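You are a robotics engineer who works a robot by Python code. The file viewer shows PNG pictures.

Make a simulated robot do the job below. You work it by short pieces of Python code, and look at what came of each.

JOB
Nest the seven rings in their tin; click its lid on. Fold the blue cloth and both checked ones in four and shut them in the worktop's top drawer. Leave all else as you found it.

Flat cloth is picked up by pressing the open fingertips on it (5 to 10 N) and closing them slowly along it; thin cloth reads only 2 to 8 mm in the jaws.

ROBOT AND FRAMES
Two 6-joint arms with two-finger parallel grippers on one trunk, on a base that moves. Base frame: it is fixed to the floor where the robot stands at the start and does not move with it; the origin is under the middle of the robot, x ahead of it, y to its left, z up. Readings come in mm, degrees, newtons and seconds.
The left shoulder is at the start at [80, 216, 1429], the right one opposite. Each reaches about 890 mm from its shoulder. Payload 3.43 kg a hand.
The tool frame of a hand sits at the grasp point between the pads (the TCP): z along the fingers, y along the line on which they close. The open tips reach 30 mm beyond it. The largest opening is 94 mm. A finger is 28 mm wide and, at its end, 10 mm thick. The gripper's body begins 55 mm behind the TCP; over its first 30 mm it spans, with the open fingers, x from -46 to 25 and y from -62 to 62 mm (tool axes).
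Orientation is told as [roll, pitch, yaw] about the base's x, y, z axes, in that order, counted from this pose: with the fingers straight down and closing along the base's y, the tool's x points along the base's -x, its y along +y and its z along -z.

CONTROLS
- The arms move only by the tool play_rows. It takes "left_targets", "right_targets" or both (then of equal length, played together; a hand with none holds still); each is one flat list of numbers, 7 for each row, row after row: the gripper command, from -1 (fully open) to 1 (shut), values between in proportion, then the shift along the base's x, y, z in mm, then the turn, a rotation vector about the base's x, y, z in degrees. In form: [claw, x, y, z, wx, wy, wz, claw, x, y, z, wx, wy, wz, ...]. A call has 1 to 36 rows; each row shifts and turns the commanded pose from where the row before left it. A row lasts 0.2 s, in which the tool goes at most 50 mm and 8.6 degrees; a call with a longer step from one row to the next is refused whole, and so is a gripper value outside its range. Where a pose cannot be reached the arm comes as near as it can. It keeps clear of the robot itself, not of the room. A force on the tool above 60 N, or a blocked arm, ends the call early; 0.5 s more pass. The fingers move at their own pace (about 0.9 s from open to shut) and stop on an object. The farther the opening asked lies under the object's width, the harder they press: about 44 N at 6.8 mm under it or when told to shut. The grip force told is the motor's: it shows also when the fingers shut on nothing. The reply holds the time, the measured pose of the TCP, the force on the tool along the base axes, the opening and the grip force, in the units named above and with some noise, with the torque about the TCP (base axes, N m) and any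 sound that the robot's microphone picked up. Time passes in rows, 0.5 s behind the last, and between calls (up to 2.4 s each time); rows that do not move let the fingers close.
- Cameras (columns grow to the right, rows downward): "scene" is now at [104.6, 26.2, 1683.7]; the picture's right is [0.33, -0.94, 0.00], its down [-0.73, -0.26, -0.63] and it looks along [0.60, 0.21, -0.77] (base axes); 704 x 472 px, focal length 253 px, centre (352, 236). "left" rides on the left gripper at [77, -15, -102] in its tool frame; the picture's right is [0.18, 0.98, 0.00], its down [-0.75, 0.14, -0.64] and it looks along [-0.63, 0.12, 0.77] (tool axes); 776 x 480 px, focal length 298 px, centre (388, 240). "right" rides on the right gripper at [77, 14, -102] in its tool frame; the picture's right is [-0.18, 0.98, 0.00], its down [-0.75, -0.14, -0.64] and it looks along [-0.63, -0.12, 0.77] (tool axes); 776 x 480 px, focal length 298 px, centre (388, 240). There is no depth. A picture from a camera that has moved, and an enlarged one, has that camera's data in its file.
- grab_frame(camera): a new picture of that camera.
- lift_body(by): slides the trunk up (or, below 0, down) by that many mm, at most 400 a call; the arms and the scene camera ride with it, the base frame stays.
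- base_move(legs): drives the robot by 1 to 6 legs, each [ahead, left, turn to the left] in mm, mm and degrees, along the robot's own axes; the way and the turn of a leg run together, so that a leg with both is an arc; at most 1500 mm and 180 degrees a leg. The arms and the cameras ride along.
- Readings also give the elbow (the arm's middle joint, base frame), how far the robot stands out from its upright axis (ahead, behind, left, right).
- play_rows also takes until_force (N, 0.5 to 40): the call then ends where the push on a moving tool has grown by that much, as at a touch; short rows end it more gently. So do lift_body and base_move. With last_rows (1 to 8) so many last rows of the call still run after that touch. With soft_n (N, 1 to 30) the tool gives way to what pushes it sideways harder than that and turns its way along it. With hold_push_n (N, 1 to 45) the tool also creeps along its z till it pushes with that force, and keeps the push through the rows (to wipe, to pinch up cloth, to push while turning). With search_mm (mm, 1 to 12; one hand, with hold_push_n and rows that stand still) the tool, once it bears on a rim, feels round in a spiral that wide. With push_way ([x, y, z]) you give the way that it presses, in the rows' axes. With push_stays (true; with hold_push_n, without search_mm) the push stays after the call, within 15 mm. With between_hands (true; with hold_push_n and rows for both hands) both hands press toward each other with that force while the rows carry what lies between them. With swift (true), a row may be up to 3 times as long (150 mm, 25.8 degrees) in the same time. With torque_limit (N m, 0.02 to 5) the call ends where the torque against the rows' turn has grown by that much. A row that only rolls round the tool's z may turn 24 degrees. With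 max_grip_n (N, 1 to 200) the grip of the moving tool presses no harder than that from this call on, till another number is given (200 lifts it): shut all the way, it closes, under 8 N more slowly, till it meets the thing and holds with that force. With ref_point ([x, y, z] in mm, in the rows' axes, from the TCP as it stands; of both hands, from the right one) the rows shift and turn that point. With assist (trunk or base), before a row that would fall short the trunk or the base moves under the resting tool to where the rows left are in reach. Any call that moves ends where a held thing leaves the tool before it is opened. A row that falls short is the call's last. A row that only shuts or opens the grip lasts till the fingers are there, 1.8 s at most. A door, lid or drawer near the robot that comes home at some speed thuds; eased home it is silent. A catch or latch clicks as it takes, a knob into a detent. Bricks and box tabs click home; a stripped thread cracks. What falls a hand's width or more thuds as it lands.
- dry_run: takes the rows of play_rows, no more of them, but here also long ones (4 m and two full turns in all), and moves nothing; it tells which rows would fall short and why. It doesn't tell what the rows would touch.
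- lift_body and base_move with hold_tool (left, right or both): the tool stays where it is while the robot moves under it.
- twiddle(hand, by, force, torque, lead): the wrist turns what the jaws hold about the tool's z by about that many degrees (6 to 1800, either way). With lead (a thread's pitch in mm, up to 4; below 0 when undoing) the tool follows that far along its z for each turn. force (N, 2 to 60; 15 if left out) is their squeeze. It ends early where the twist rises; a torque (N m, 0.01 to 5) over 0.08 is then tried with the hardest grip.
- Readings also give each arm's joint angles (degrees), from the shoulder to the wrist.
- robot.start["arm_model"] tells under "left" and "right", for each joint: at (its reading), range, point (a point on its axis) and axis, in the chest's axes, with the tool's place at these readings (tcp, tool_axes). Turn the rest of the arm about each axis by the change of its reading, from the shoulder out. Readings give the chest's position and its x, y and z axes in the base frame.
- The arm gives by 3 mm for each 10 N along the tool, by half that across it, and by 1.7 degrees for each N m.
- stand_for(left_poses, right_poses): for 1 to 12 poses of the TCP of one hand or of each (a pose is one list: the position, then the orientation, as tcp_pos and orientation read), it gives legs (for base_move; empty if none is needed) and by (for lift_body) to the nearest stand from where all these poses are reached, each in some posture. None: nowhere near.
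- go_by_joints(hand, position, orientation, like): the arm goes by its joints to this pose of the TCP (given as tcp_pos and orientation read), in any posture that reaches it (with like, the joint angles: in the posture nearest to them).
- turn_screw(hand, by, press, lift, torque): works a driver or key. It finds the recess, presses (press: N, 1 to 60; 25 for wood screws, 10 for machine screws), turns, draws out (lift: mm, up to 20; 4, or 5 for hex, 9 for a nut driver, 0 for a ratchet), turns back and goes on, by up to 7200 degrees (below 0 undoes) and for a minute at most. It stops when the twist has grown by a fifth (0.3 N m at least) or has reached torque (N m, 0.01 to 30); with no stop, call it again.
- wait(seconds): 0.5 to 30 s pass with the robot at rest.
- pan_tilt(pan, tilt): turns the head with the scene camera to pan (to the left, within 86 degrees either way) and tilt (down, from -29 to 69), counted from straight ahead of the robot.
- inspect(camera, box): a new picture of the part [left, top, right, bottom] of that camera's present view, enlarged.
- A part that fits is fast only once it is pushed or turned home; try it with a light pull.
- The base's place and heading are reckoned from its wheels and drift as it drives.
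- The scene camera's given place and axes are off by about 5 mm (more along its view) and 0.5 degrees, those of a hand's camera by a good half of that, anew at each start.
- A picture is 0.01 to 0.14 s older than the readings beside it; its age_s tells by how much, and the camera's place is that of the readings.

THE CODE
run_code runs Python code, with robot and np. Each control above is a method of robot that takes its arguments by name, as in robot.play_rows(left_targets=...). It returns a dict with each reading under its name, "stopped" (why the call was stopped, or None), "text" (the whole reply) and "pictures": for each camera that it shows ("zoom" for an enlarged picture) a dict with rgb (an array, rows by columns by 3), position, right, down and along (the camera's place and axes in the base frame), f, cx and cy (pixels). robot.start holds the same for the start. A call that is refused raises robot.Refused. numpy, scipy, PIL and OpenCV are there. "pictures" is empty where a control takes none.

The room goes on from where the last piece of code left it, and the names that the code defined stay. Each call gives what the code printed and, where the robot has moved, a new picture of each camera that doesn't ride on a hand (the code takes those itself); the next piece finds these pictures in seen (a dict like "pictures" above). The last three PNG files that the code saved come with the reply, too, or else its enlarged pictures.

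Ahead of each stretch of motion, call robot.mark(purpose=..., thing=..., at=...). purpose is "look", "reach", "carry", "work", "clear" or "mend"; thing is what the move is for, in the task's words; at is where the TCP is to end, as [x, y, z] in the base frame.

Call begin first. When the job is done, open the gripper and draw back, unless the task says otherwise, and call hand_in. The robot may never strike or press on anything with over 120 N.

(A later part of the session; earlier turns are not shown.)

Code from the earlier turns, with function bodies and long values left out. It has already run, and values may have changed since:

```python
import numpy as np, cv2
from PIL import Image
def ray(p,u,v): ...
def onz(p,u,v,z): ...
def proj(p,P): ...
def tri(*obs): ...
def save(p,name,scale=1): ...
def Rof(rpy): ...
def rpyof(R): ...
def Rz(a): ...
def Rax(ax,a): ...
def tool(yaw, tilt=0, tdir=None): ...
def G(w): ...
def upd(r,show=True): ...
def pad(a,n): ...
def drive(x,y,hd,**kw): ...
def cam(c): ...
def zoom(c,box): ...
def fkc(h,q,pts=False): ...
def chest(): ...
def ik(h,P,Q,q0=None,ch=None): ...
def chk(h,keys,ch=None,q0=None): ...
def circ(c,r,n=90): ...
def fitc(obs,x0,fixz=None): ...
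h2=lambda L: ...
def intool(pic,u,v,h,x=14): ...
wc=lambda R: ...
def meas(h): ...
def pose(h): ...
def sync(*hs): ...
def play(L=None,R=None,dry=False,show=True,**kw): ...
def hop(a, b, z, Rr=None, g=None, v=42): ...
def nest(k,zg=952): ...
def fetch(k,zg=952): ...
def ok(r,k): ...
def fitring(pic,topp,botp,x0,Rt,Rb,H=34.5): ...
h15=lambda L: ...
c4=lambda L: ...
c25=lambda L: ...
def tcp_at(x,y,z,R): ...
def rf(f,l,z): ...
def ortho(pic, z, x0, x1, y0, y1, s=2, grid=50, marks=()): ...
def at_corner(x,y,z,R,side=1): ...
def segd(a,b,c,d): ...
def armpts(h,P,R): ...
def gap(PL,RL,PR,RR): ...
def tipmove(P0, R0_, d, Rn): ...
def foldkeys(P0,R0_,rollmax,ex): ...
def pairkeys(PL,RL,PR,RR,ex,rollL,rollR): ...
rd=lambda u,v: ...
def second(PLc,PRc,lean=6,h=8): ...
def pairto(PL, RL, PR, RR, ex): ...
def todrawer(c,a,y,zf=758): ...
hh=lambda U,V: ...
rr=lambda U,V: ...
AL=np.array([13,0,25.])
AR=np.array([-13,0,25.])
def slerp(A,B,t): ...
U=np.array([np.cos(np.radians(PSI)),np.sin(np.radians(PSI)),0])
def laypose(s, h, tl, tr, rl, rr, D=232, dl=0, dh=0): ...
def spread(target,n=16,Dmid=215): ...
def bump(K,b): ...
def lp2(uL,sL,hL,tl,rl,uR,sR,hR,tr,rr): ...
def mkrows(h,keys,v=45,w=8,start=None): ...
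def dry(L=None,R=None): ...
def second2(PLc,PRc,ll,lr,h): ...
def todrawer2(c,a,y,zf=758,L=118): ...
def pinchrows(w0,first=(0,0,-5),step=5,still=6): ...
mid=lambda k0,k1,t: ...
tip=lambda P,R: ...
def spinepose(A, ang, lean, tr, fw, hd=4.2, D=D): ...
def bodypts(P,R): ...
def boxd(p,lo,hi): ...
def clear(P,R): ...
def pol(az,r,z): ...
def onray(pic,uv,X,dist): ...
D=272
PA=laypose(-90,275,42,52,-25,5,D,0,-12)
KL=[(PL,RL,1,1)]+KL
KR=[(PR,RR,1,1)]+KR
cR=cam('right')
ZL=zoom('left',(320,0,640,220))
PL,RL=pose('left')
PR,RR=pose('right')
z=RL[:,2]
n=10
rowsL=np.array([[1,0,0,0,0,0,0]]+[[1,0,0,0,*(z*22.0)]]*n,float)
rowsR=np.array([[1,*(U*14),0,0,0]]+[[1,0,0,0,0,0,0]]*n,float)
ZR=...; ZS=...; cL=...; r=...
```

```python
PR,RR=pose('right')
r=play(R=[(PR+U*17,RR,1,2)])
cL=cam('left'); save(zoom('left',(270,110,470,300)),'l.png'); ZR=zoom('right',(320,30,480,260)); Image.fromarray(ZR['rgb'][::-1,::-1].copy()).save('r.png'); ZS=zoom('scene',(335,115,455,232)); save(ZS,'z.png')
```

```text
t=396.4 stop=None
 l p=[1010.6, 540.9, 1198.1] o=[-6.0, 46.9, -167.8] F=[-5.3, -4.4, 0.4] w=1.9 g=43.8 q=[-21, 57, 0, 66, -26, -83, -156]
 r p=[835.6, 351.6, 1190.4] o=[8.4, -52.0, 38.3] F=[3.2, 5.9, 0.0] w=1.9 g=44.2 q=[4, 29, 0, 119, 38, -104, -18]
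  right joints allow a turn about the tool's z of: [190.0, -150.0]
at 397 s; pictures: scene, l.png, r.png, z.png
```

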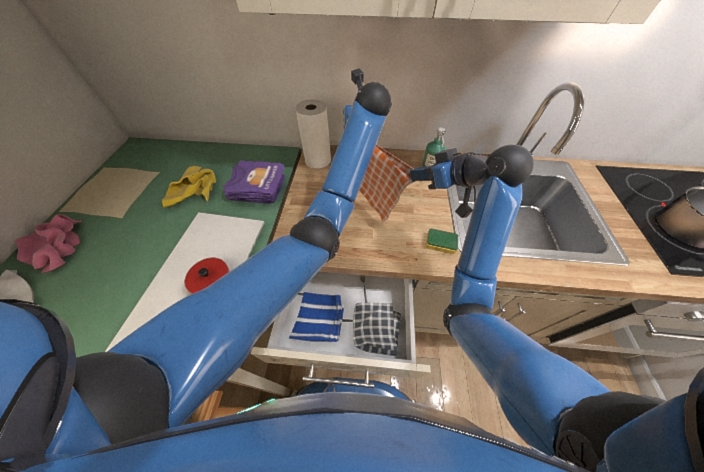

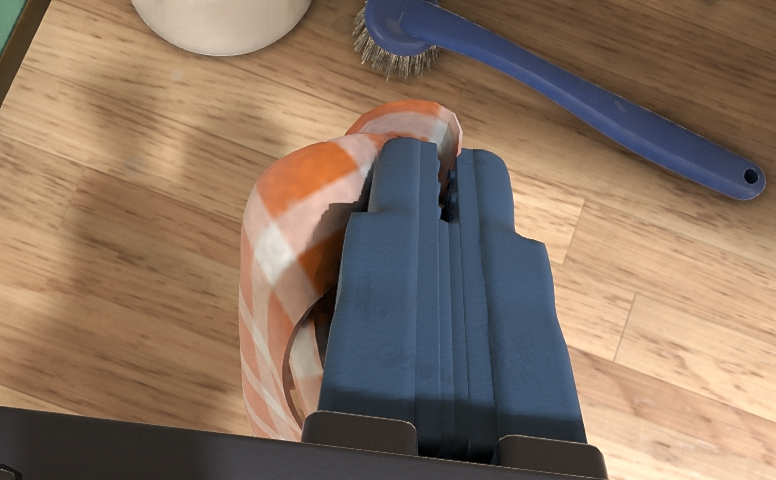

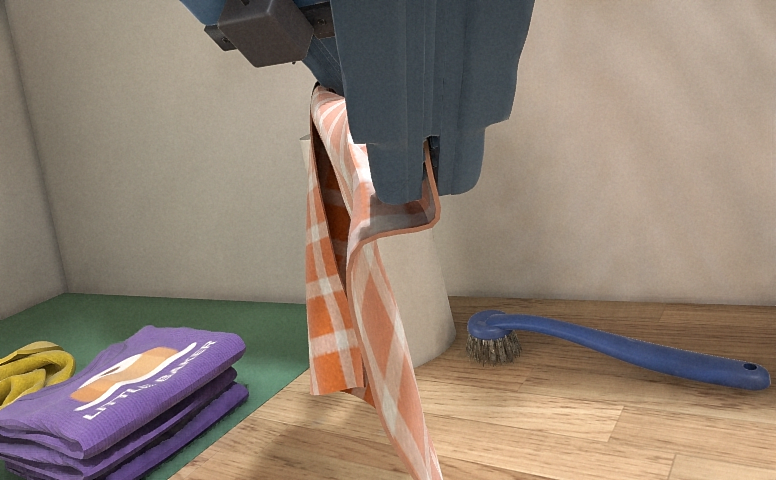

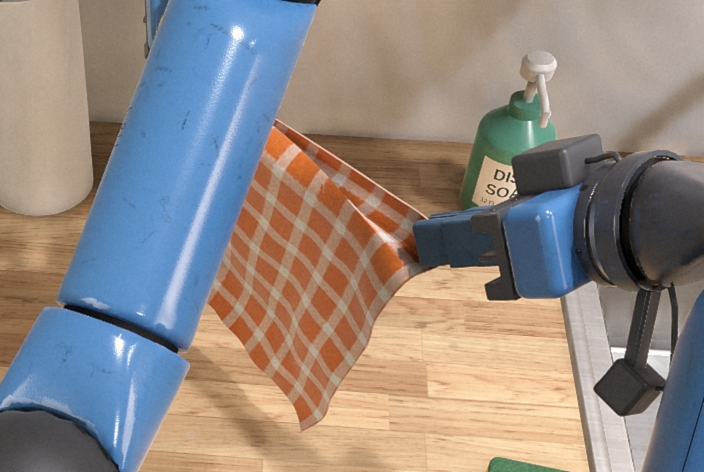

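```python
sync(); PL,RL=pose('left'); PR,RR=pose('right'); a0=PL+RL@AL; b0=PR+RR@AR; D0=np.linalg.norm(a0-b0); print(a0,b0,D0)
hv=lambda h:np.array([np.cos(np.radians(h)),np.sin(np.radians(h)),0])
E=hv(148); F=hv(58); OC=np.array([885,510,911.])
def op(uL,fL,hL,oL,uR,fR,hR,oR):
    RL_=tool(*oL); RR_=tool(*oR)
    return (OC+E*uL+F*fL+[0,0,hL]-RL_@AL,RL_),(OC+E*uR+F*fR+[0,0,hR]-RR_@AR,RR_)
D=268
PB=op(D/2,-65,258,(200,48,0),-D/2,-65,268,(130,46,40))
def swing(target,n,D1):
    (PL1,RL1),(PR1,RR1)=target; a1=PL1+RL1@AL; b1=PR1+RR1@AR
    h0=np.degrees(np.arctan2(*(a0-b0)[1::-1])); h1=np.degrees(np.arctan2(*(a1-b1)[1::-1])); KL=[];KR=[]
    for i in range(1,n+1):
        t=i/n; t=.6*t+.4*(1-np.cos(np.pi*t))/2
        c=(a0+b0)/2*(1-t)+(a1+b1)/2*t; l=(D0-6)*(1-t**2)+D1*t**2; dz=(a0-b0)[2]*(1-t)+(a1-b1)[2]*t
        d=hv(h0+(h1-h0)*t)*l+[0,0,dz]; Ra=slerp(RL,RL1,t); Rb=slerp(RR,RR1,t)
        KL.append((c+d/2-Ra@AL,Ra,None,1)); KR.append((c-d/2-Rb@AR,Rb,None,1))
    return KL,KR
KL,KR=swing(PB,17,D)
print([gap(a_[0],a_[1],b_[0],b_[1])[0] for a_,b_ in zip(KL[::2],KR[::2])])
LAY=[(op(D/2,-48,234,(200,45,0),-D/2,-48,244,(130,45,40)),1),(op(D/2,-20,214,(202,42,5),-D/2,-20,224,(132,45,40)),1),(op(D/2,47,158,(208,34,15),-D/2,47,168,(135,45,40)),3),(op(D/2,100,108,(212,28,25),-D/2,100,116,(138,45,42)),3)]
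BACK=[(op(D/2,60,85,(208,28,35),-D/2,60,95,(140,42,48)),2),(op(D/2,10,60,(205,28,40),-D/2,10,70,(142,40,52)),2),(op(D/2,-30,18,(203,28,50),-D/2,-33,20,(145,40,58)),2)]
KL2=[(*l,None,n) for (l,r_),n in LAY+BACK]; KR2=[(*r_,None,n) for (l,r_),n in LAY+BACK]
chk('left',KL[3::4]+KL[-1:]+KL2); chk('right',KR[3::4]+KR[-1:]+KR2)
r=play(L=KL+KL2,R=KR+KR2,dry=True)
```

```text
[1036.47378409  549.1677024  1190.60384138] [ 854.91200803  371.50535641 1185.4177182 ] 254.07771169793247
[202, 220, 243, 263, 274, 282, 288, 292, 267]
l [955, 564, 1194] q [-19, 47, 0, 87, -22, -91, -159] err 0.0 margin 13
l [870, 577, 1188] q [-18, 35, 0, 110, -18, -100, -160] err 0.0 margin 12
l [781, 561, 1182] q [-22, 26, 0, 128, -17, -108, -156] err 0.0 margin 7
l [720, 529, 1178] q [-29, 20, 0, 138, -19, -111, -151] err 0.0 margin 4
l [710, 521, 1177] q [-31, 19, 0, 139, -20, -112, -150] err 0.0 margin 3
l [720, 536, 1154] q [-27, 17, 0, 137, -16, -110, -150] err 0.0 margin 5
l [735, 558, 1135] q [-24, 17, 0, 133, -17, -110, -151] err 0.0 margin 5
l [773, 612, 1083] q [-16, 19, 0, 121, -15, -108, -150] err 0.0 margin 7
l [804, 655, 1035] q [-10, 22, 0, 108, -14, -105, -149] err 0.0 margin 10
l [783, 620, 1012] q [-17, 19, 0, 107, -21, -105, -149] err 0.0 margin 10
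l [757, 577, 987] q [-24, 16, 0, 107, -25, -106, -146] err 0.0 margin 9
l [737, 543, 946] q [-30, 15, 0, 100, -28, -106, -142] err 0.0 margin 9
r [857, 325, 1190] q [7, 32, 0, 114, 38, -105, -38] err 0.0 margin 10
r [895, 308, 1191] q [8, 37, 0, 105, 36, -104, -66] err 0.0 margin 11
r [935, 322, 1194] q [6, 42, 0, 97, 31, -100, -92] err 0.0 margin 15
r [956, 355, 1196] q [1, 45, 0, 92, 26, -96, -110] err 0.0 margin 19
r [959, 362, 1196] q [0, 45, 0, 92, 25, -96, -114] err 0.0 margin 19
r [968, 377, 1173] q [-1, 44, 0, 88, 23, -92, -114] err 0.0 margin 23
r [983, 401, 1153] q [-4, 45, 0, 82, 22, -87, -116] err 0.0 margin 28
r [1019, 458, 1097] q [-8, 49, 0, 64, 19, -72, -121] err 0.0 margin 43
r [1048, 503, 1046] q [-11, 58, 0, 37, 22, -55, -128] err 0.0 margin 35
r [1029, 469, 1025] q [-8, 53, 0, 43, 26, -62, -132] err 0.0 margin 40
r [1004, 427, 1000] q [-4, 47, 0, 52, 28, -69, -136] err 0.0 margin 36
r [983, 390, 950] q [0, 44, 0, 49, 33, -70, -145] err 0.0 margin 27
31 rows: every row is in reach
at 398 s; pictures: scene
```

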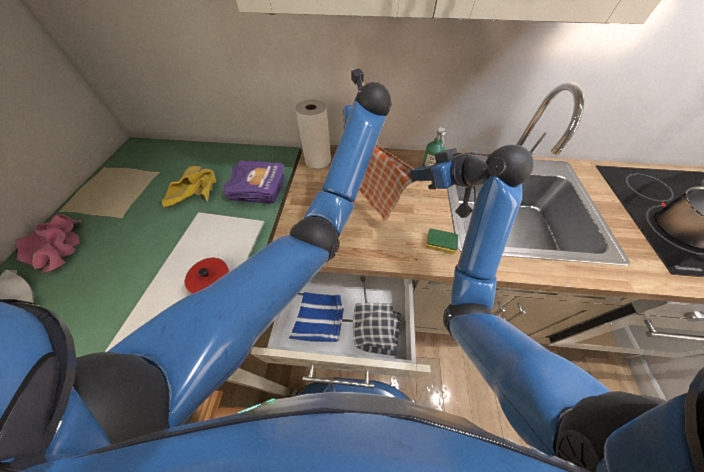

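```python
robot.mark(purpose='work',thing='orange checked cloth (spread it)',at=PB[0][0].tolist())
r=play(L=KL,R=KR)
cL=cam('left'); save(cL,'l.png'); cR=cam('right'); save(cR,'r.png'); ZS=zoom('scene',(320,110,480,270)); save(ZS,'z.png')
```

```text
t=401.7 stop=None
 l p=[710.6, 522.9, 1177.4] o=[20.8, 44.6, -151.4] F=[-0.6, 1.4, 1.0] w=1.9 g=44.1 q=[-31, 19, 0, 139, -20, -111, -150]
 r p=[957.8, 359.8, 1196.5] o=[-45.9, 0.3, 129.8] F=[-1.4, 0.5, 0.3] w=1.9 g=44.1 q=[0, 45, 0, 92, 24, -96, -114]
  left joints allow a turn about the tool's z of: [20.0, -320.0] | right joints allow a turn about the tool's z of: [280.0, -50.0]
at 402 s; pictures: scene, l.png, r.png, z.png
```

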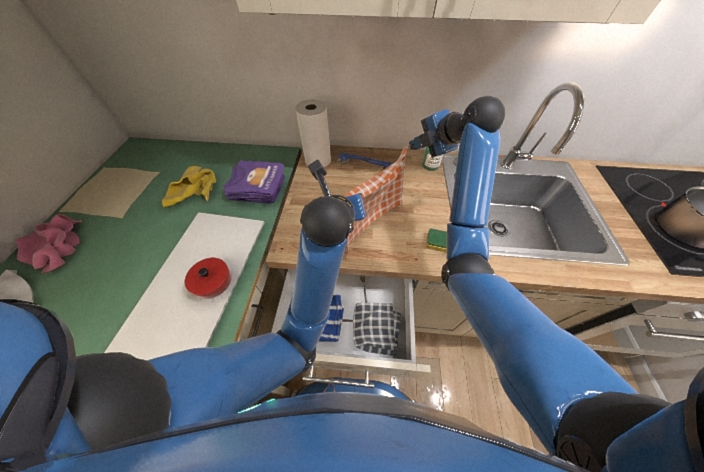

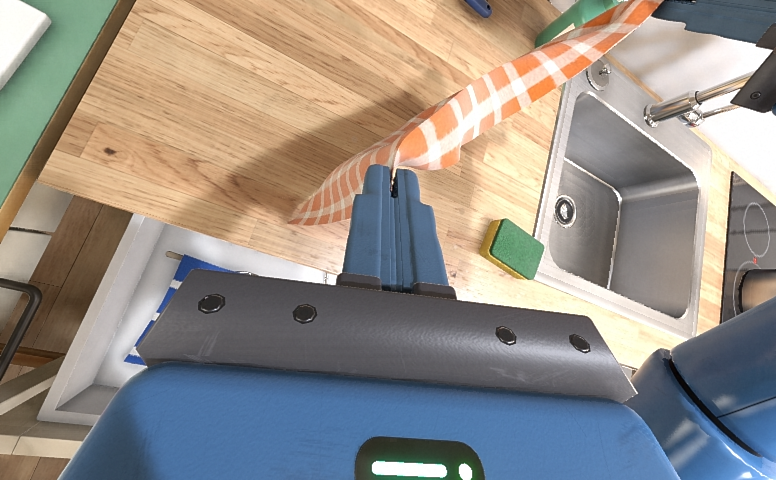

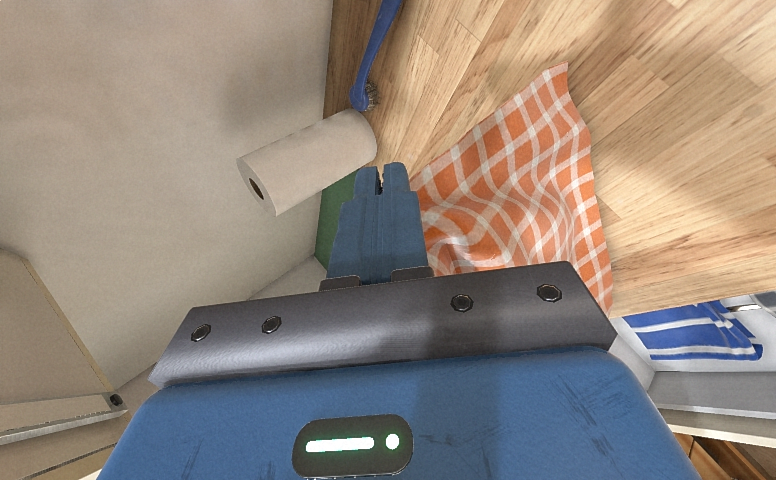

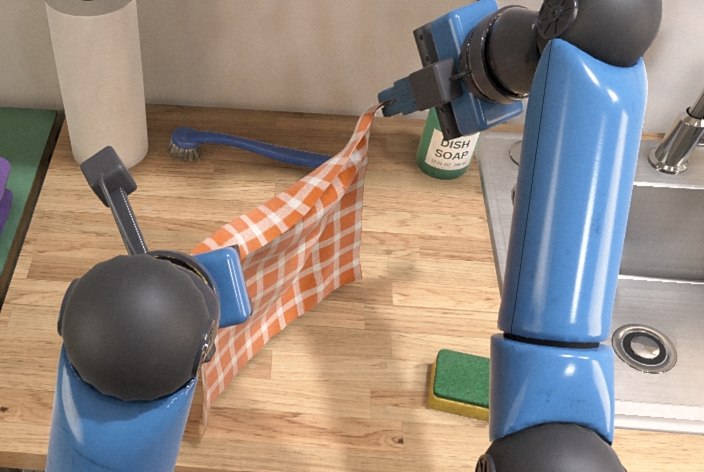

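```python
loc=lambda X:np.round([(X-OC)@E,(X-OC)@F,(X-OC)[2]])
K3,e=tri((cR,567,63),(ZS,361,279)); print(K3,e,loc(K3))
K2,e=tri((cL,288,222),(ZS,200,440)); print(K2,e,loc(K2))
ZL=zoom('left',(270,90,500,240)); save(ZL,'l.png')
for h,A_ in(('left',AL),('right',AR)):
    p,R=meas(h); print(h,loc(p+R@A_))
p,R=meas('right'); print('K1',loc(p+R@np.array([11,0,0])), np.linalg.norm(p+R@np.array([11,0,0])-K3), np.linalg.norm(K3-K2))
```

```text
[975.96035545 371.55956138 929.583277  ] [array([20.1, -7. ]), array([-8.3, -8.9])] [-151.  -69.   19.]
[746.70973404 542.6616115  853.14875932] [array([12.4,  1.8]), array([-14.5,   1.7])] [135. -46. -58.]
left [134. -63. 259.]
right [-135.  -68.  268.]
K1 [-152.  -92.  286.] 267.9690118606639 296.097947418987
at 405 s; pictures: l.png
```

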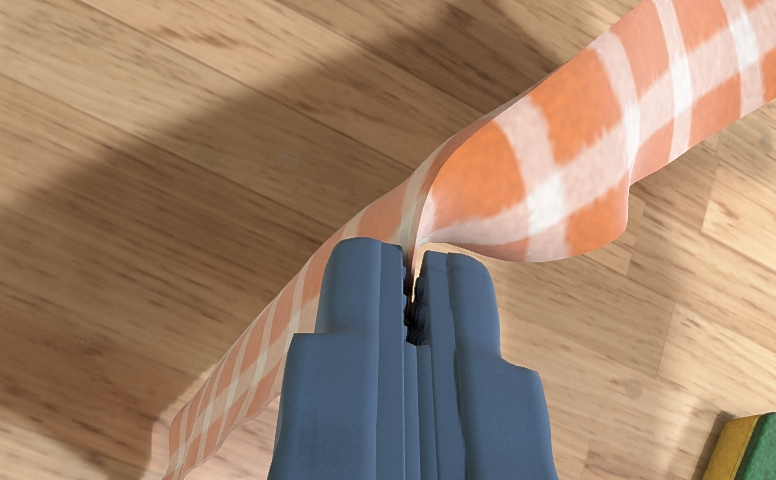

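```python
def onF(pic,u,v,f):
    o,d=ray(pic,u,v); t=(f-(o-OC)@F)/(d@F); return loc(o+d*t)
def line(pic,u,v,hs=(0,20,40,60,80)): return [loc(onz(pic,u,v,911+h)).tolist() for h in hs]
cL=cam('left'); cR=cam('right'); ZS=zoom('scene',(335,170,425,260)); save(ZS,'z.png')
ZR=zoom('right',(480,40,680,330)); save(ZR,'r.png'); ZL=zoom('left',(270,150,390,240)); save(ZL,'l.png')
print(line(cR,567,63)); print(line(cL,288,222)); print(line(cR,613,318))
```

```text
[[-148.0, -45.0, 0.0], [-150.0, -54.0, 20.0], [-153.0, -62.0, 40.0], [-155.0, -70.0, 60.0], [-157.0, -79.0, 80.0]]
[[154.0, -38.0, 0.0], [156.0, -39.0, 20.0], [159.0, -40.0, 40.0], [161.0, -42.0, 60.0], [164.0, -43.0, 80.0]]
[[186.0, -59.0, 0.0], [164.0, -67.0, 20.0], [143.0, -75.0, 40.0], [121.0, -82.0, 60.0], [99.0, -90.0, 80.0]]
at 406 s; pictures: z.png, r.png, l.png
```

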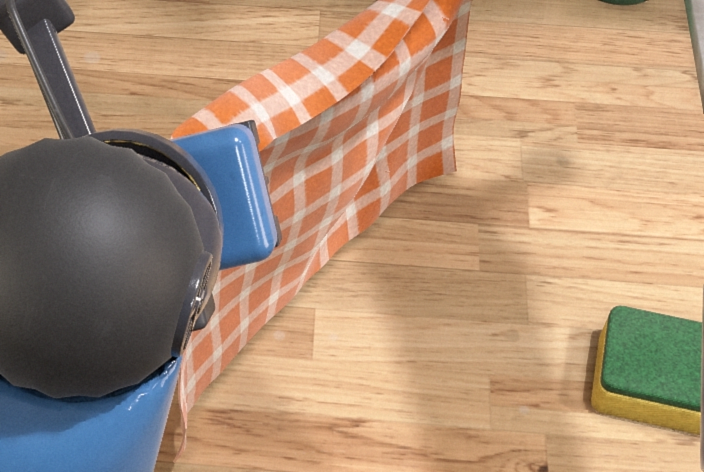

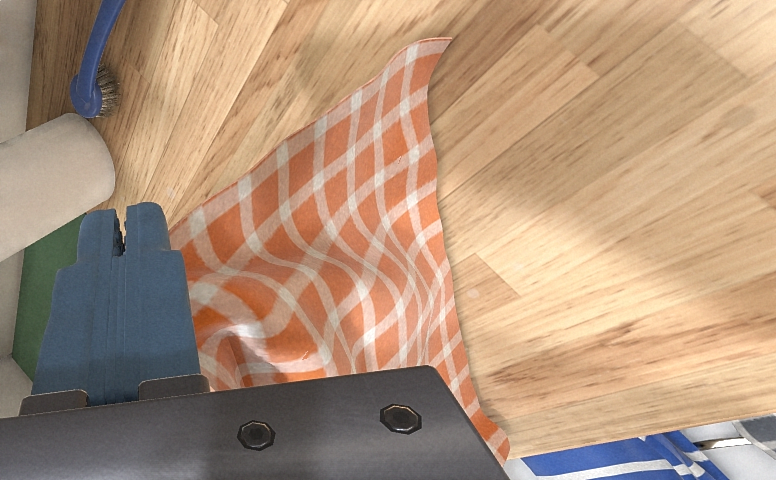

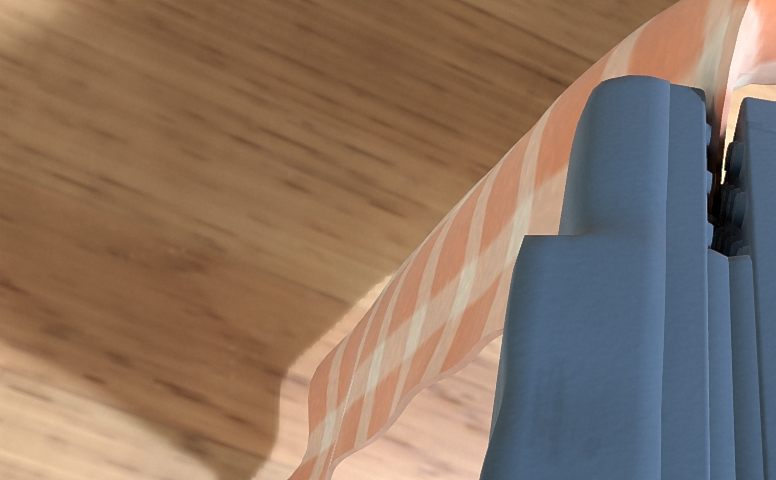

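```python
LAY=[(op(D/2,-55,238,(200,45,0),-D/2,-55,246,(130,46,40)),1),(op(D/2,-25,222,(202,42,5),-D/2,-25,229,(132,47,40)),1),(op(D/2,50,172,(208,34,15),-D/2,50,178,(135,50,40)),3),(op(D/2,125,122,(212,28,25),-D/2,125,127,(138,54,42)),3)]
KL2=[(*l,None,n) for (l,r_),n in LAY]; KR2=[(*r_,None,n) for (l,r_),n in LAY]
chk('left',KL2); chk('right',KR2)
r=play(L=KL2,R=KR2,dry=True)
if 'every row' in r['text']:
    robot.mark(purpose='work',thing='orange checked cloth (first fold)',at=KL2[-1][0].tolist())
    r=play(L=KL2,R=KR2)
    cL=cam('left'); save(cL,'l.png'); cR=cam('right'); save(cR,'r.png'); ZS=zoom('scene',(300,130,460,270)); save(ZS,'z.png')
```

```text
l [716, 530, 1158] q [-28, 18, 0, 137, -17, -111, -150] err 0.0 margin 4
l [733, 554, 1143] q [-25, 19, 0, 133, -17, -112, -151] err 0.0 margin 3
l [775, 614, 1097] q [-15, 21, 0, 121, -15, -110, -151] err 0.0 margin 5
l [817, 676, 1049] q [-7, 24, 0, 106, -13, -105, -152] err 0.0 margin 10
r [964, 371, 1174] q [-1, 43, 0, 90, 24, -92, -114] err 0.0 margin 23
r [980, 396, 1157] q [-3, 44, 0, 84, 23, -86, -117] err 0.0 margin 29
r [1019, 460, 1106] q [-8, 47, 0, 67, 22, -69, -121] err 0.0 margin 46
r [1059, 522, 1054] q [-12, 57, 0, 35, 29, -45, -133] err 0.0 margin 33
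8 rows: every row is in reach
t=407.9 stop=None
 l p=[818.1, 677.4, 1049.7] o=[4.0, 27.8, -147.1] F=[-1.2, 0.7, 0.0] w=1.9 g=43.7 q=[-7, 24, 0, 106, -12, -105, -152]
 r p=[1057.7, 519.6, 1054.1] o=[-53.7, 5.1, 135.5] F=[0.3, 0.5, 0.6] w=1.9 g=44.3 q=[-12, 56, 0, 37, 28, -46, -132]
  left joints allow a turn about the tool's z of: [20.0, -320.0] | right joints allow a turn about the tool's z of: [300.0, -40.0]
at 408 s; pictures: scene, l.png, r.png, z.png
```

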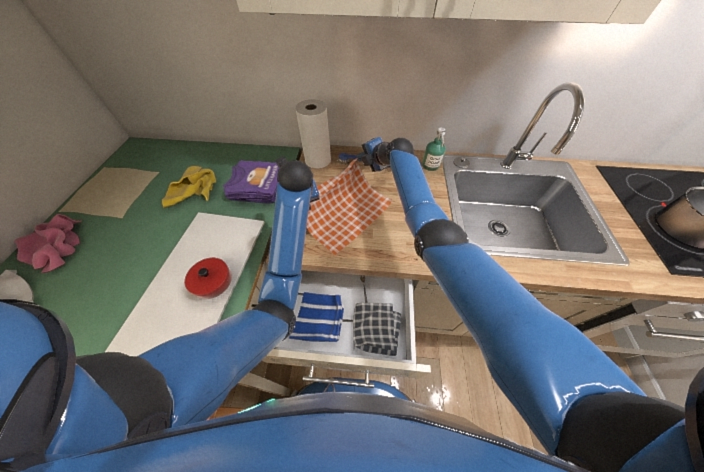

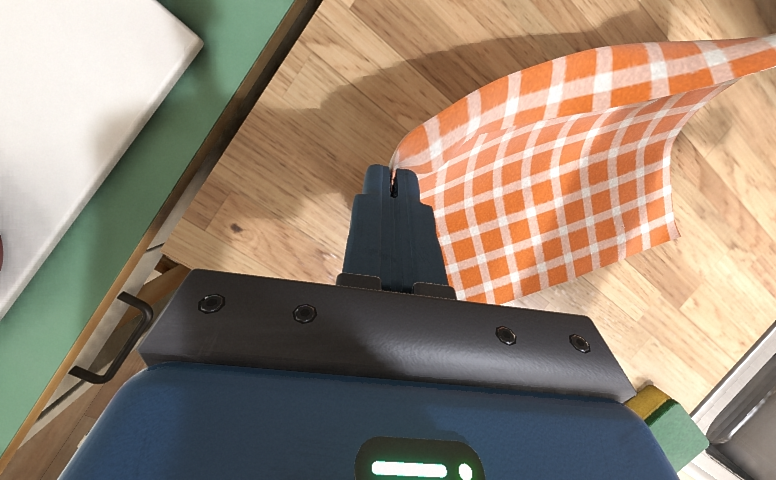

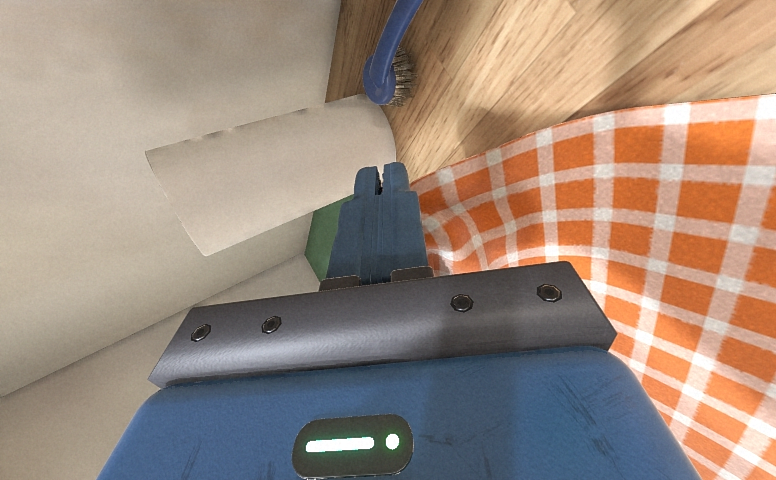

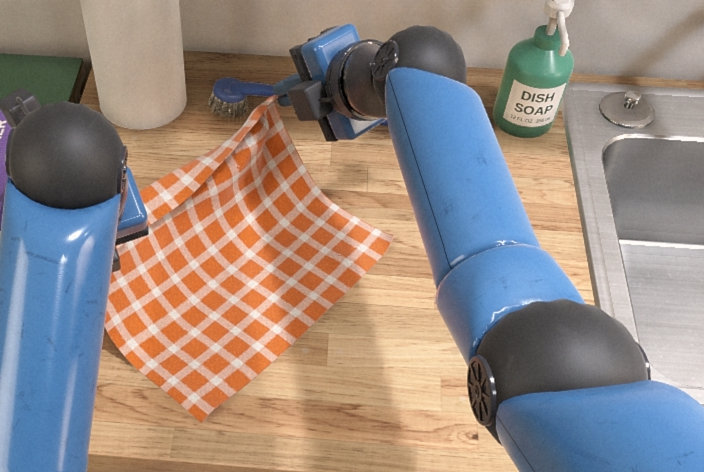

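```python
print('K3',loc(onz(ZS,392,238,910)),loc(onz(cL,680,238,912)),'K2',loc(onz(ZS,201,421,910)), 'side',loc(onz(ZS,106,335,910)),loc(onz(ZS,327,196,912)))
print(tri((ZS,392,238),(cL,680,238)))
ZL=zoom('left',(360,40,640,230)); save(ZL,'l.png'); ZS2=zoom('scene',(300,150,380,230)); save(ZS2,'z.png')
```

```text
K3 [-151.  -34.   -1.] [-162.  -37.    1.] K2 [162. -36.  -1.] side [151. 108.  -1.] [-153.   60.    1.]
(array([995.40668388, 400.53418368, 915.3539293 ]), [array([ 1.2, -3.8]), array([-5.5,  1.1])])
at 408 s; pictures: l.png, z.png
```

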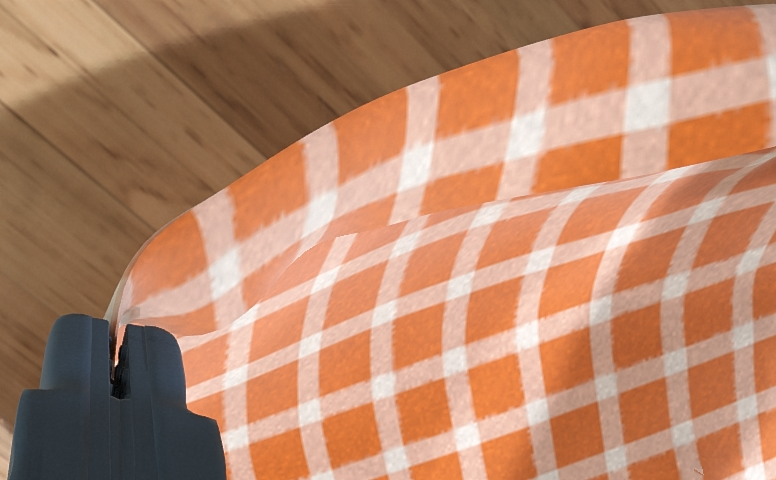

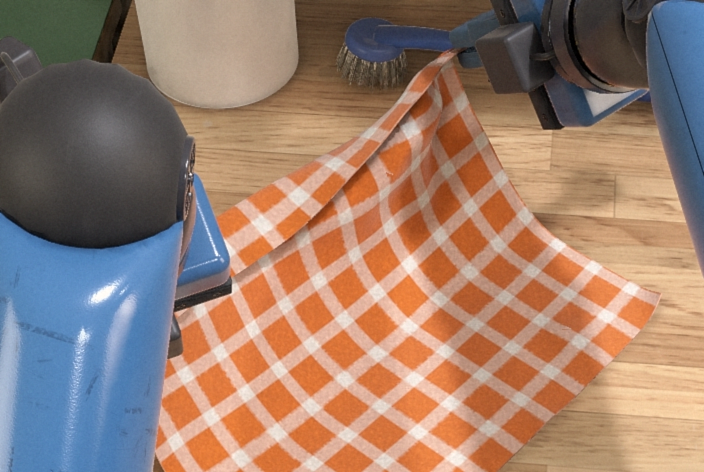

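```python
BACK=[(op(138,75,112,(203,28,28),-133,72,118,(140,48,48)),2),(op(141,25,78,(195,27,28),-131,15,82,(143,43,52)),2),(op(143,-4,44,(188,24,25),-130,-14,44,(146,40,56)),2)]
KL2=[(*l,None,n) for (l,r_),n in BACK]; KR2=[(*r_,None,n) for (l,r_),n in BACK]
chk('left',KL2); chk('right',KR2)
r=play(L=KL2,R=KR2,dry=True)
if 'every row' in r['text']:
    r=play(L=KL2,R=KR2)
    cL=cam('left'); save(cL,'l.png'); cR=cam('right'); save(cR,'r.png'); ZS=zoom('scene',(295,160,425,265)); save(ZS,'z.png')
```

```text
l [787, 637, 1039] q [-13, 20, 0, 111, -17, -107, -157] err 0.0 margin 8
l [757, 598, 1006] q [-19, 15, 0, 112, -18, -106, -159] err 0.0 margin 9
l [740, 577, 973] q [-21, 12, 0, 111, -16, -104, -162] err 0.0 margin 10
r [1033, 478, 1046] q [-8, 52, 0, 47, 29, -60, -133] err 0.0 margin 39
r [1004, 432, 1011] q [-4, 46, 0, 54, 30, -69, -137] err 0.0 margin 35
r [990, 409, 974] q [-2, 45, 0, 52, 31, -70, -143] err 0.0 margin 29
6 rows: every row is in reach
t=410.0 stop=None
 l p=[740.8, 577.7, 973.2] o=[-7.3, 23.2, -173.1] F=[0.6, 1.7, 2.1] w=1.9 g=43.7 q=[-21, 12, 0, 111, -16, -104, -162]
 r p=[988.1, 405.8, 974.9] o=[-40.1, 0.1, 146.1] F=[0.1, 1.1, 0.8] w=1.9 g=43.8 q=[-2, 44, 0, 53, 31, -71, -142]
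  left joints allow a turn about the tool's z of: [10.0, -330.0] | right joints allow a turn about the tool's z of: [310.0, -30.0]
at 410 s; pictures: scene, l.png, r.png, z.png
```

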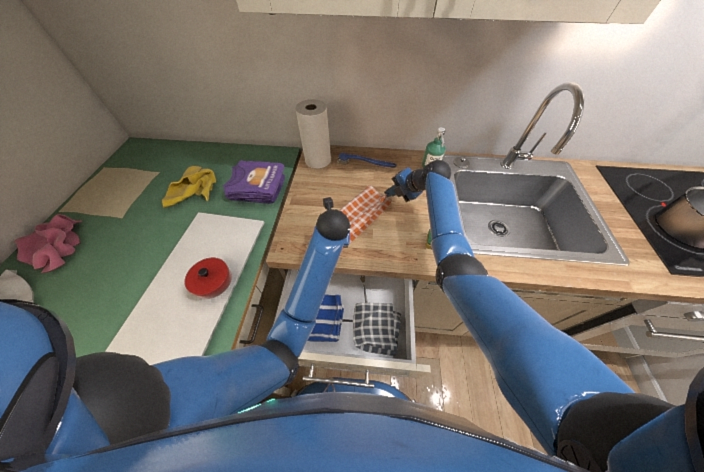

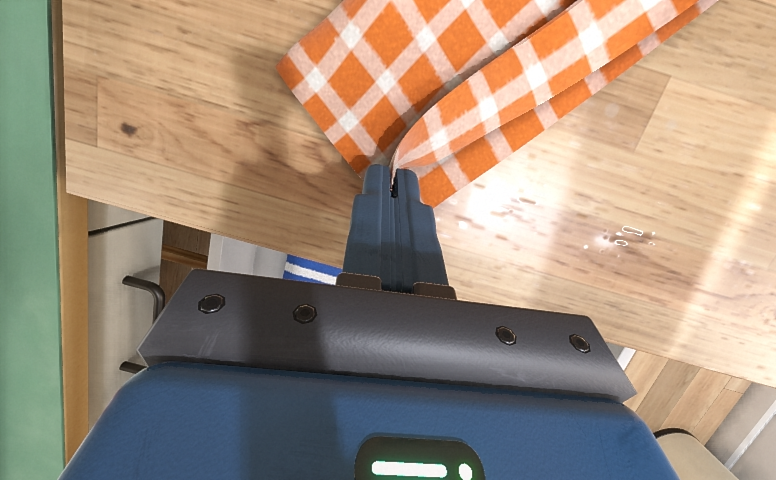

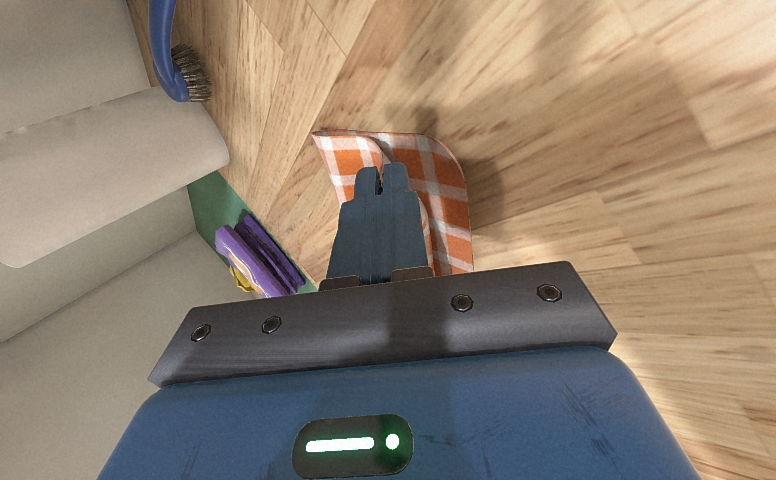

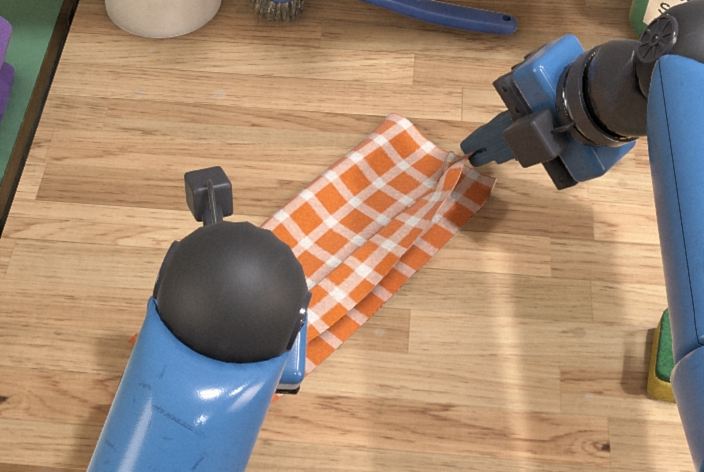

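```python
print('spine L',loc(onz(cL,278,68,916)),'spine R',loc(onz(ZS,393,115,914)),loc(onz(cR,313,133,916)),'K3',loc(onz(ZS,495,179,910)))
print('lower edge',loc(onz(cL,435,207,912)),loc(onz(cL,715,3,912)),loc(onz(ZS,310,371,910)))
ZL=zoom('left',(360,40,620,220)); save(ZL,'l.png'); ZS2=zoom('scene',(340,190,395,245)); save(ZS2,'z.png')
```

```text
spine L [160.  82.   5.] spine R [-154.   78.    3.] [-153.   91.    5.] K3 [-154.  -32.   -1.]
lower edge [138. -35.   1.] [-36. -38.   1.] [ 93. -42.  -1.]
at 410 s; pictures: l.png, z.png
```

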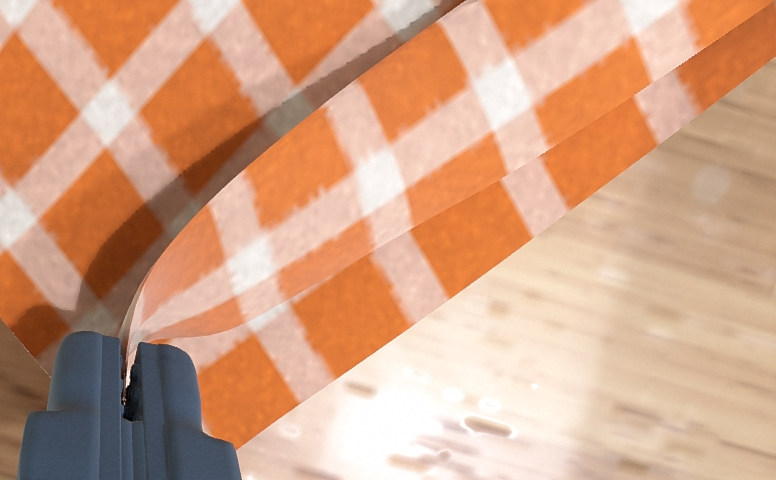

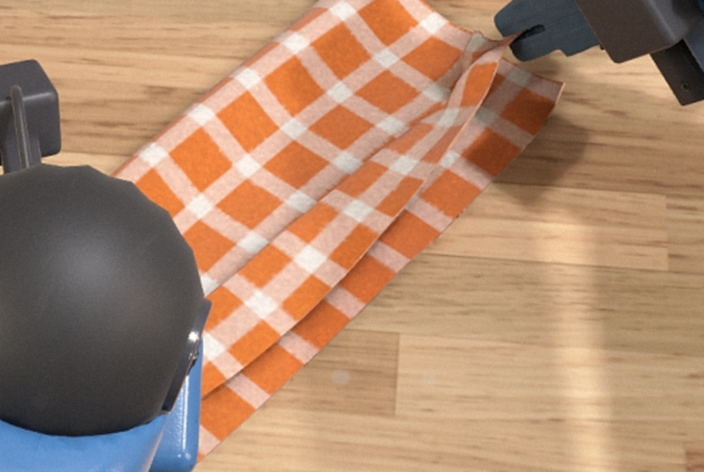

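```python
ARC=[(op(142,45,78,(195,25,25),-131,40,92,(143,43,52)),2),(op(141,108,91,(204,24,25),-132,104,114,(140,50,46)),2),(op(142,72,81,(199,24,25),-131,62,105,(142,46,50)),1),(op(143,40,56,(193,23,25),-130,22,74,(144,42,54)),2),(op(144,22,32,(190,21,25),-130,-1,40,(146,39,56)),1),(op(144,18,21,(190,20,25),-130,-6,23,(146,38,56)),1)]
KL2=[(*l,None,n) for (l,r_),n in ARC]; KR2=[(*r_,None,n) for (l,r_),n in ARC]
chk('left',KL2); chk('right',KR2)
r=play(L=KL2,R=KR2,dry=True)
if 'every row' in r['text']:
    r=play(L=KL2,R=KR2)
    cL=cam('left'); save(cL,'l.png'); cR=cam('right'); save(cR,'r.png'); ZS=zoom('scene',(295,160,425,265)); save(ZS,'z.png')
```

```text
l [767, 616, 1006] q [-15, 17, 0, 111, -15, -106, -161] err 0.0 margin 9
l [803, 667, 1020] q [-8, 22, 0, 105, -11, -106, -158] err 0.0 margin 9
l [782, 638, 1010] q [-12, 19, 0, 108, -13, -106, -160] err 0.0 margin 9
l [764, 613, 985] q [-15, 16, 0, 109, -13, -105, -162] err 0.0 margin 10
l [754, 599, 962] q [-17, 14, 0, 107, -13, -103, -163] err 0.0 margin 9
l [753, 596, 951] q [-17, 14, 0, 106, -12, -103, -162] err 0.0 margin 10
r [1017, 453, 1021] q [-6, 50, 0, 48, 29, -66, -136] err 0.0 margin 36
r [1048, 506, 1042] q [-10, 57, 0, 36, 30, -51, -135] err 0.0 margin 34
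r [1028, 471, 1034] q [-7, 52, 0, 46, 30, -62, -135] err 0.0 margin 37
r [1008, 439, 1004] q [-5, 49, 0, 49, 30, -68, -139] err 0.0 margin 33
r [997, 420, 970] q [-3, 47, 0, 46, 30, -68, -143] err 0.0 margin 29
r [994, 416, 954] q [-3, 47, 0, 44, 30, -66, -144] err 0.0 margin 28
9 rows: every row is in reach
t=412.5 stop=None
 l p=[752.9, 597.3, 951.2] o=[-5.4, 19.4, -170.8] F=[-0.6, 0.8, 2.2] w=1.9 g=44.2 q=[-17, 14, 0, 106, -12, -103, -162]
 r p=[992.8, 413.8, 953.1] o=[-38.1, 0.1, 146.0] F=[-0.1, 0.0, -0.8] w=1.9 g=43.9 q=[-3, 47, 0, 45, 30, -67, -144]
  left joints allow a turn about the tool's z of: [10.0, -330.0] | right joints allow a turn about the tool's z of: [310.0, -20.0]
at 413 s; pictures: scene, l.png, r.png, z.png
```

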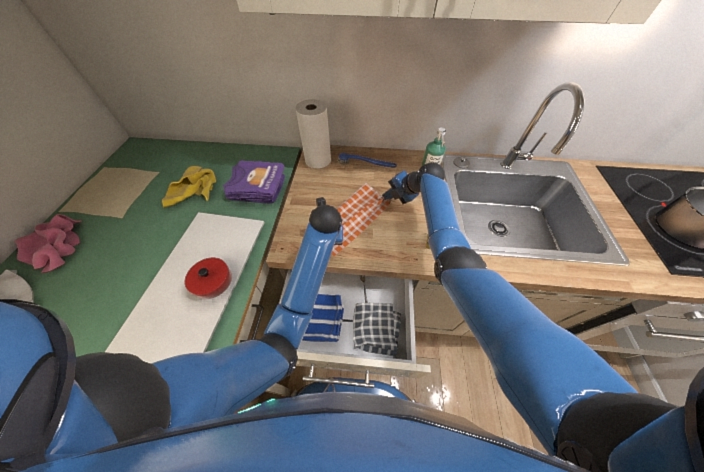

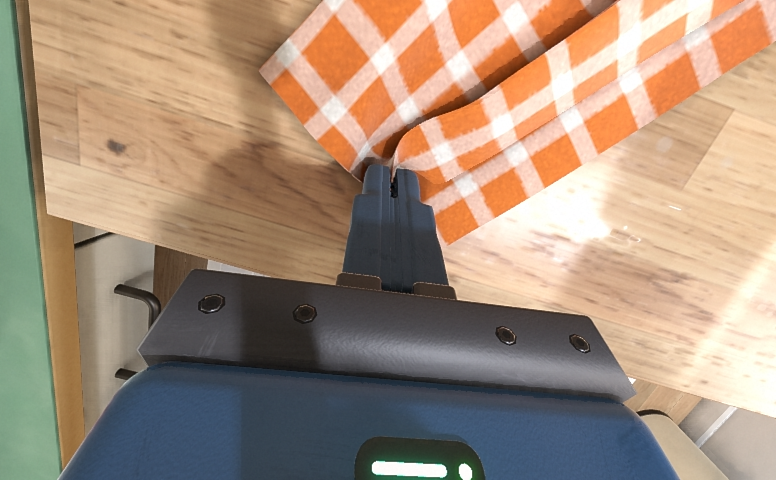

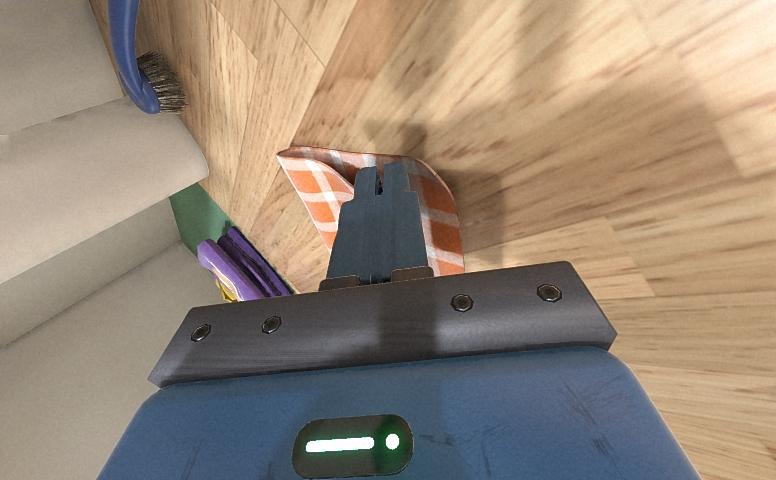

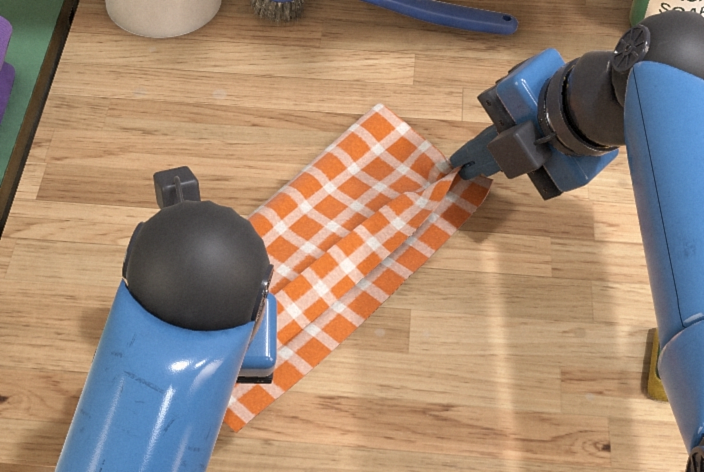

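```python
l,r_=op(146,6,18,(190,18,25),-131,-17,20,(146,36,56))
wv=lambda P,R,w:None
KL=[(*l,None,1),(*l,G(40),3),(l[0]+[0,0,12],l[1],G(44),1),(l[0]+[5,8,70],tool(186,20,20),G(50),2)]
KR=[(*r_,None,1),(r_[0]+[0,0,4],r_[1],G(22),3),(r_[0]-r_[1][:,2]*22-F*8+[0,0,2],r_[1],G(34),1),(r_[0]-r_[1][:,2]*50-F*15+[0,0,35],tool(140,32,50),G(50),2)]
chk('left',KL)
robot.mark(purpose='clear',thing='orange checked cloth',at=KL[-1][0].tolist())
r=play(L=KL,R=KR)
cL=cam('left'); save(cL,'l.png'); cR=cam('right'); save(cR,'r.png'); ZS=zoom('scene',(295,160,425,265)); save(ZS,'z.png')
```

```text
l [745, 587, 949] q [-18, 14, 0, 106, -11, -105, -161] err 0.0 margin 10
l [745, 587, 949] q [-18, 14, 0, 106, -11, -105, -161] err 0.0 margin 10
l [745, 587, 961] q [-18, 14, 0, 107, -11, -107, -162] err 0.0 margin 8
l [750, 595, 1019] q [-17, 18, 0, 113, -11, -113, -168] err 0.0 margin 2
t=414.7 stop=None
 l p=[750.6, 596.6, 1019.4] o=[-4.9, 19.5, -174.8] F=[-0.4, 1.1, -0.5] w=50.0 g=0.1 q=[-16, 18, 0, 113, -11, -113, -169]
 r p=[964.4, 366.5, 1026.1] o=[-32.1, 0.3, 140.0] F=[0.5, 0.6, -0.3] w=49.8 g=0.0 q=[-1, 41, 0, 70, 21, -87, -130]
  left joints allow a turn about the tool's z of: [0.0, -340.0] | right joints allow a turn about the tool's z of: [300.0, -40.0]
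at 415 s; pictures: scene, l.png, r.png, z.png
```

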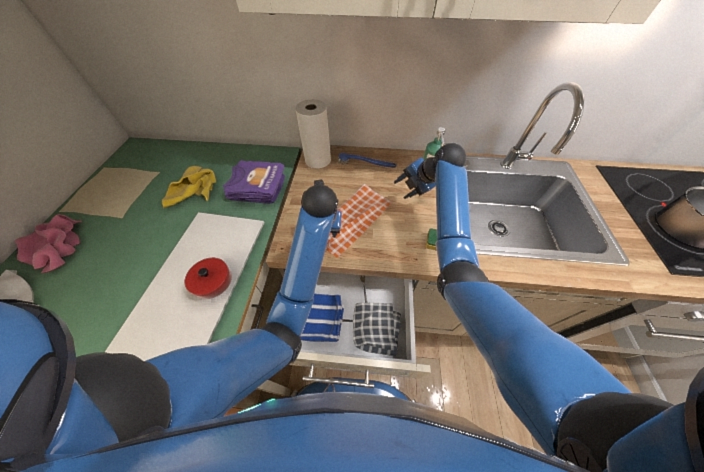

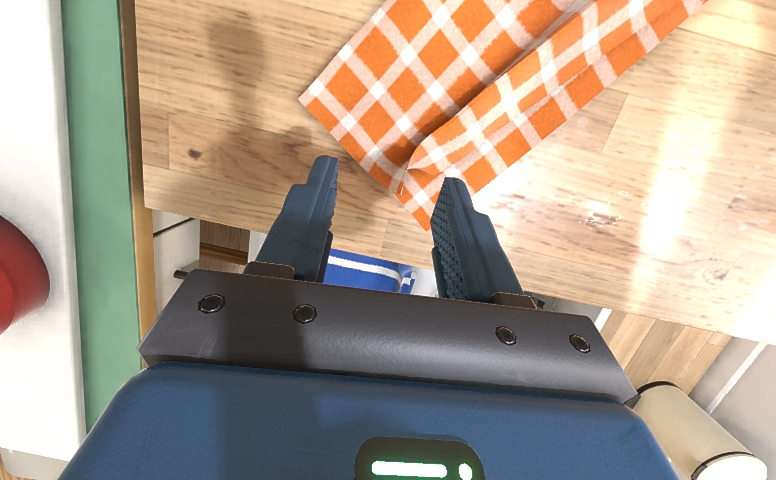

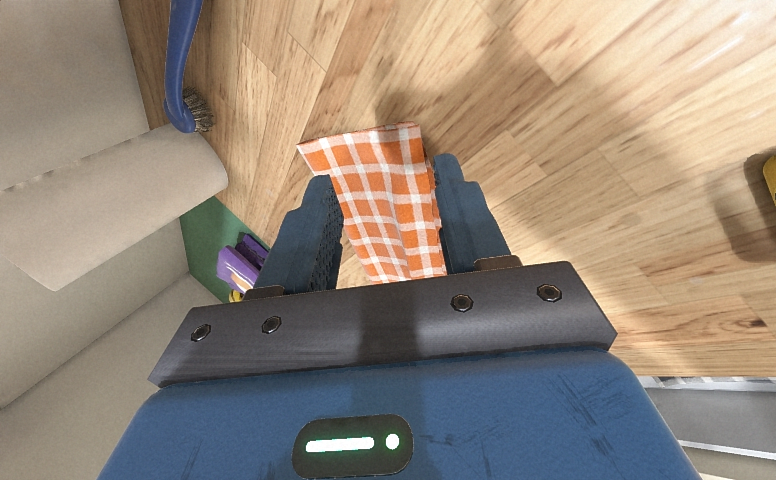

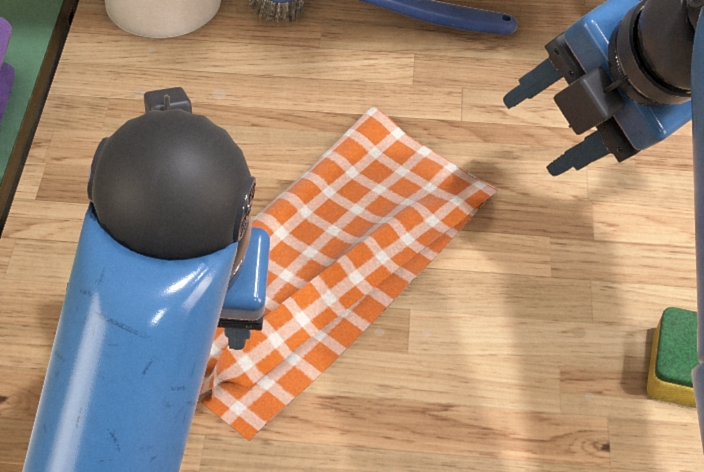

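```python
def orthoEF(pic,z,e0=-190,e1=190,f0=-80,f1=130,s=2.6):
    es=np.arange(e1,e0,-1/s); fs=np.arange(f1,f0,-1/s); Fg,Eg=np.meshgrid(fs,es,indexing='ij')
    X=OC+Eg[...,None]*E+Fg[...,None]*F; X[...,2]=z
    uv=proj(pic,X).astype(np.float32); im=cv2.remap(pic['rgb'],uv[...,0]-.5,uv[...,1]-.5,cv2.INTER_CUBIC)
    for e in range(-150,151,50):
        for f in range(-50,101,50): cv2.drawMarker(im,(int((e1-e)*s),int((f1-f)*s)),(0,0,0),cv2.MARKER_CROSS,7,1)
        cv2.putText(im,str(e),(int((e1-e)*s)-12,12),0,.45,(0,0,0),1)
    for f in range(-50,101,50): cv2.putText(im,str(f),(2,int((f1-f)*s)+4),0,.45,(0,0,0),1)
    return im
save(np.vstack([orthoEF(ZS,911),orthoEF(cL,913)]),'o.png')
ZL=zoom('left',(340,80,560,240)); save(ZL,'l.png'); ZS2=zoom('scene',(315,215,360,260)); save(ZS2,'z.png')
```

```text
at 415 s; pictures: o.png, l.png, z.png
```

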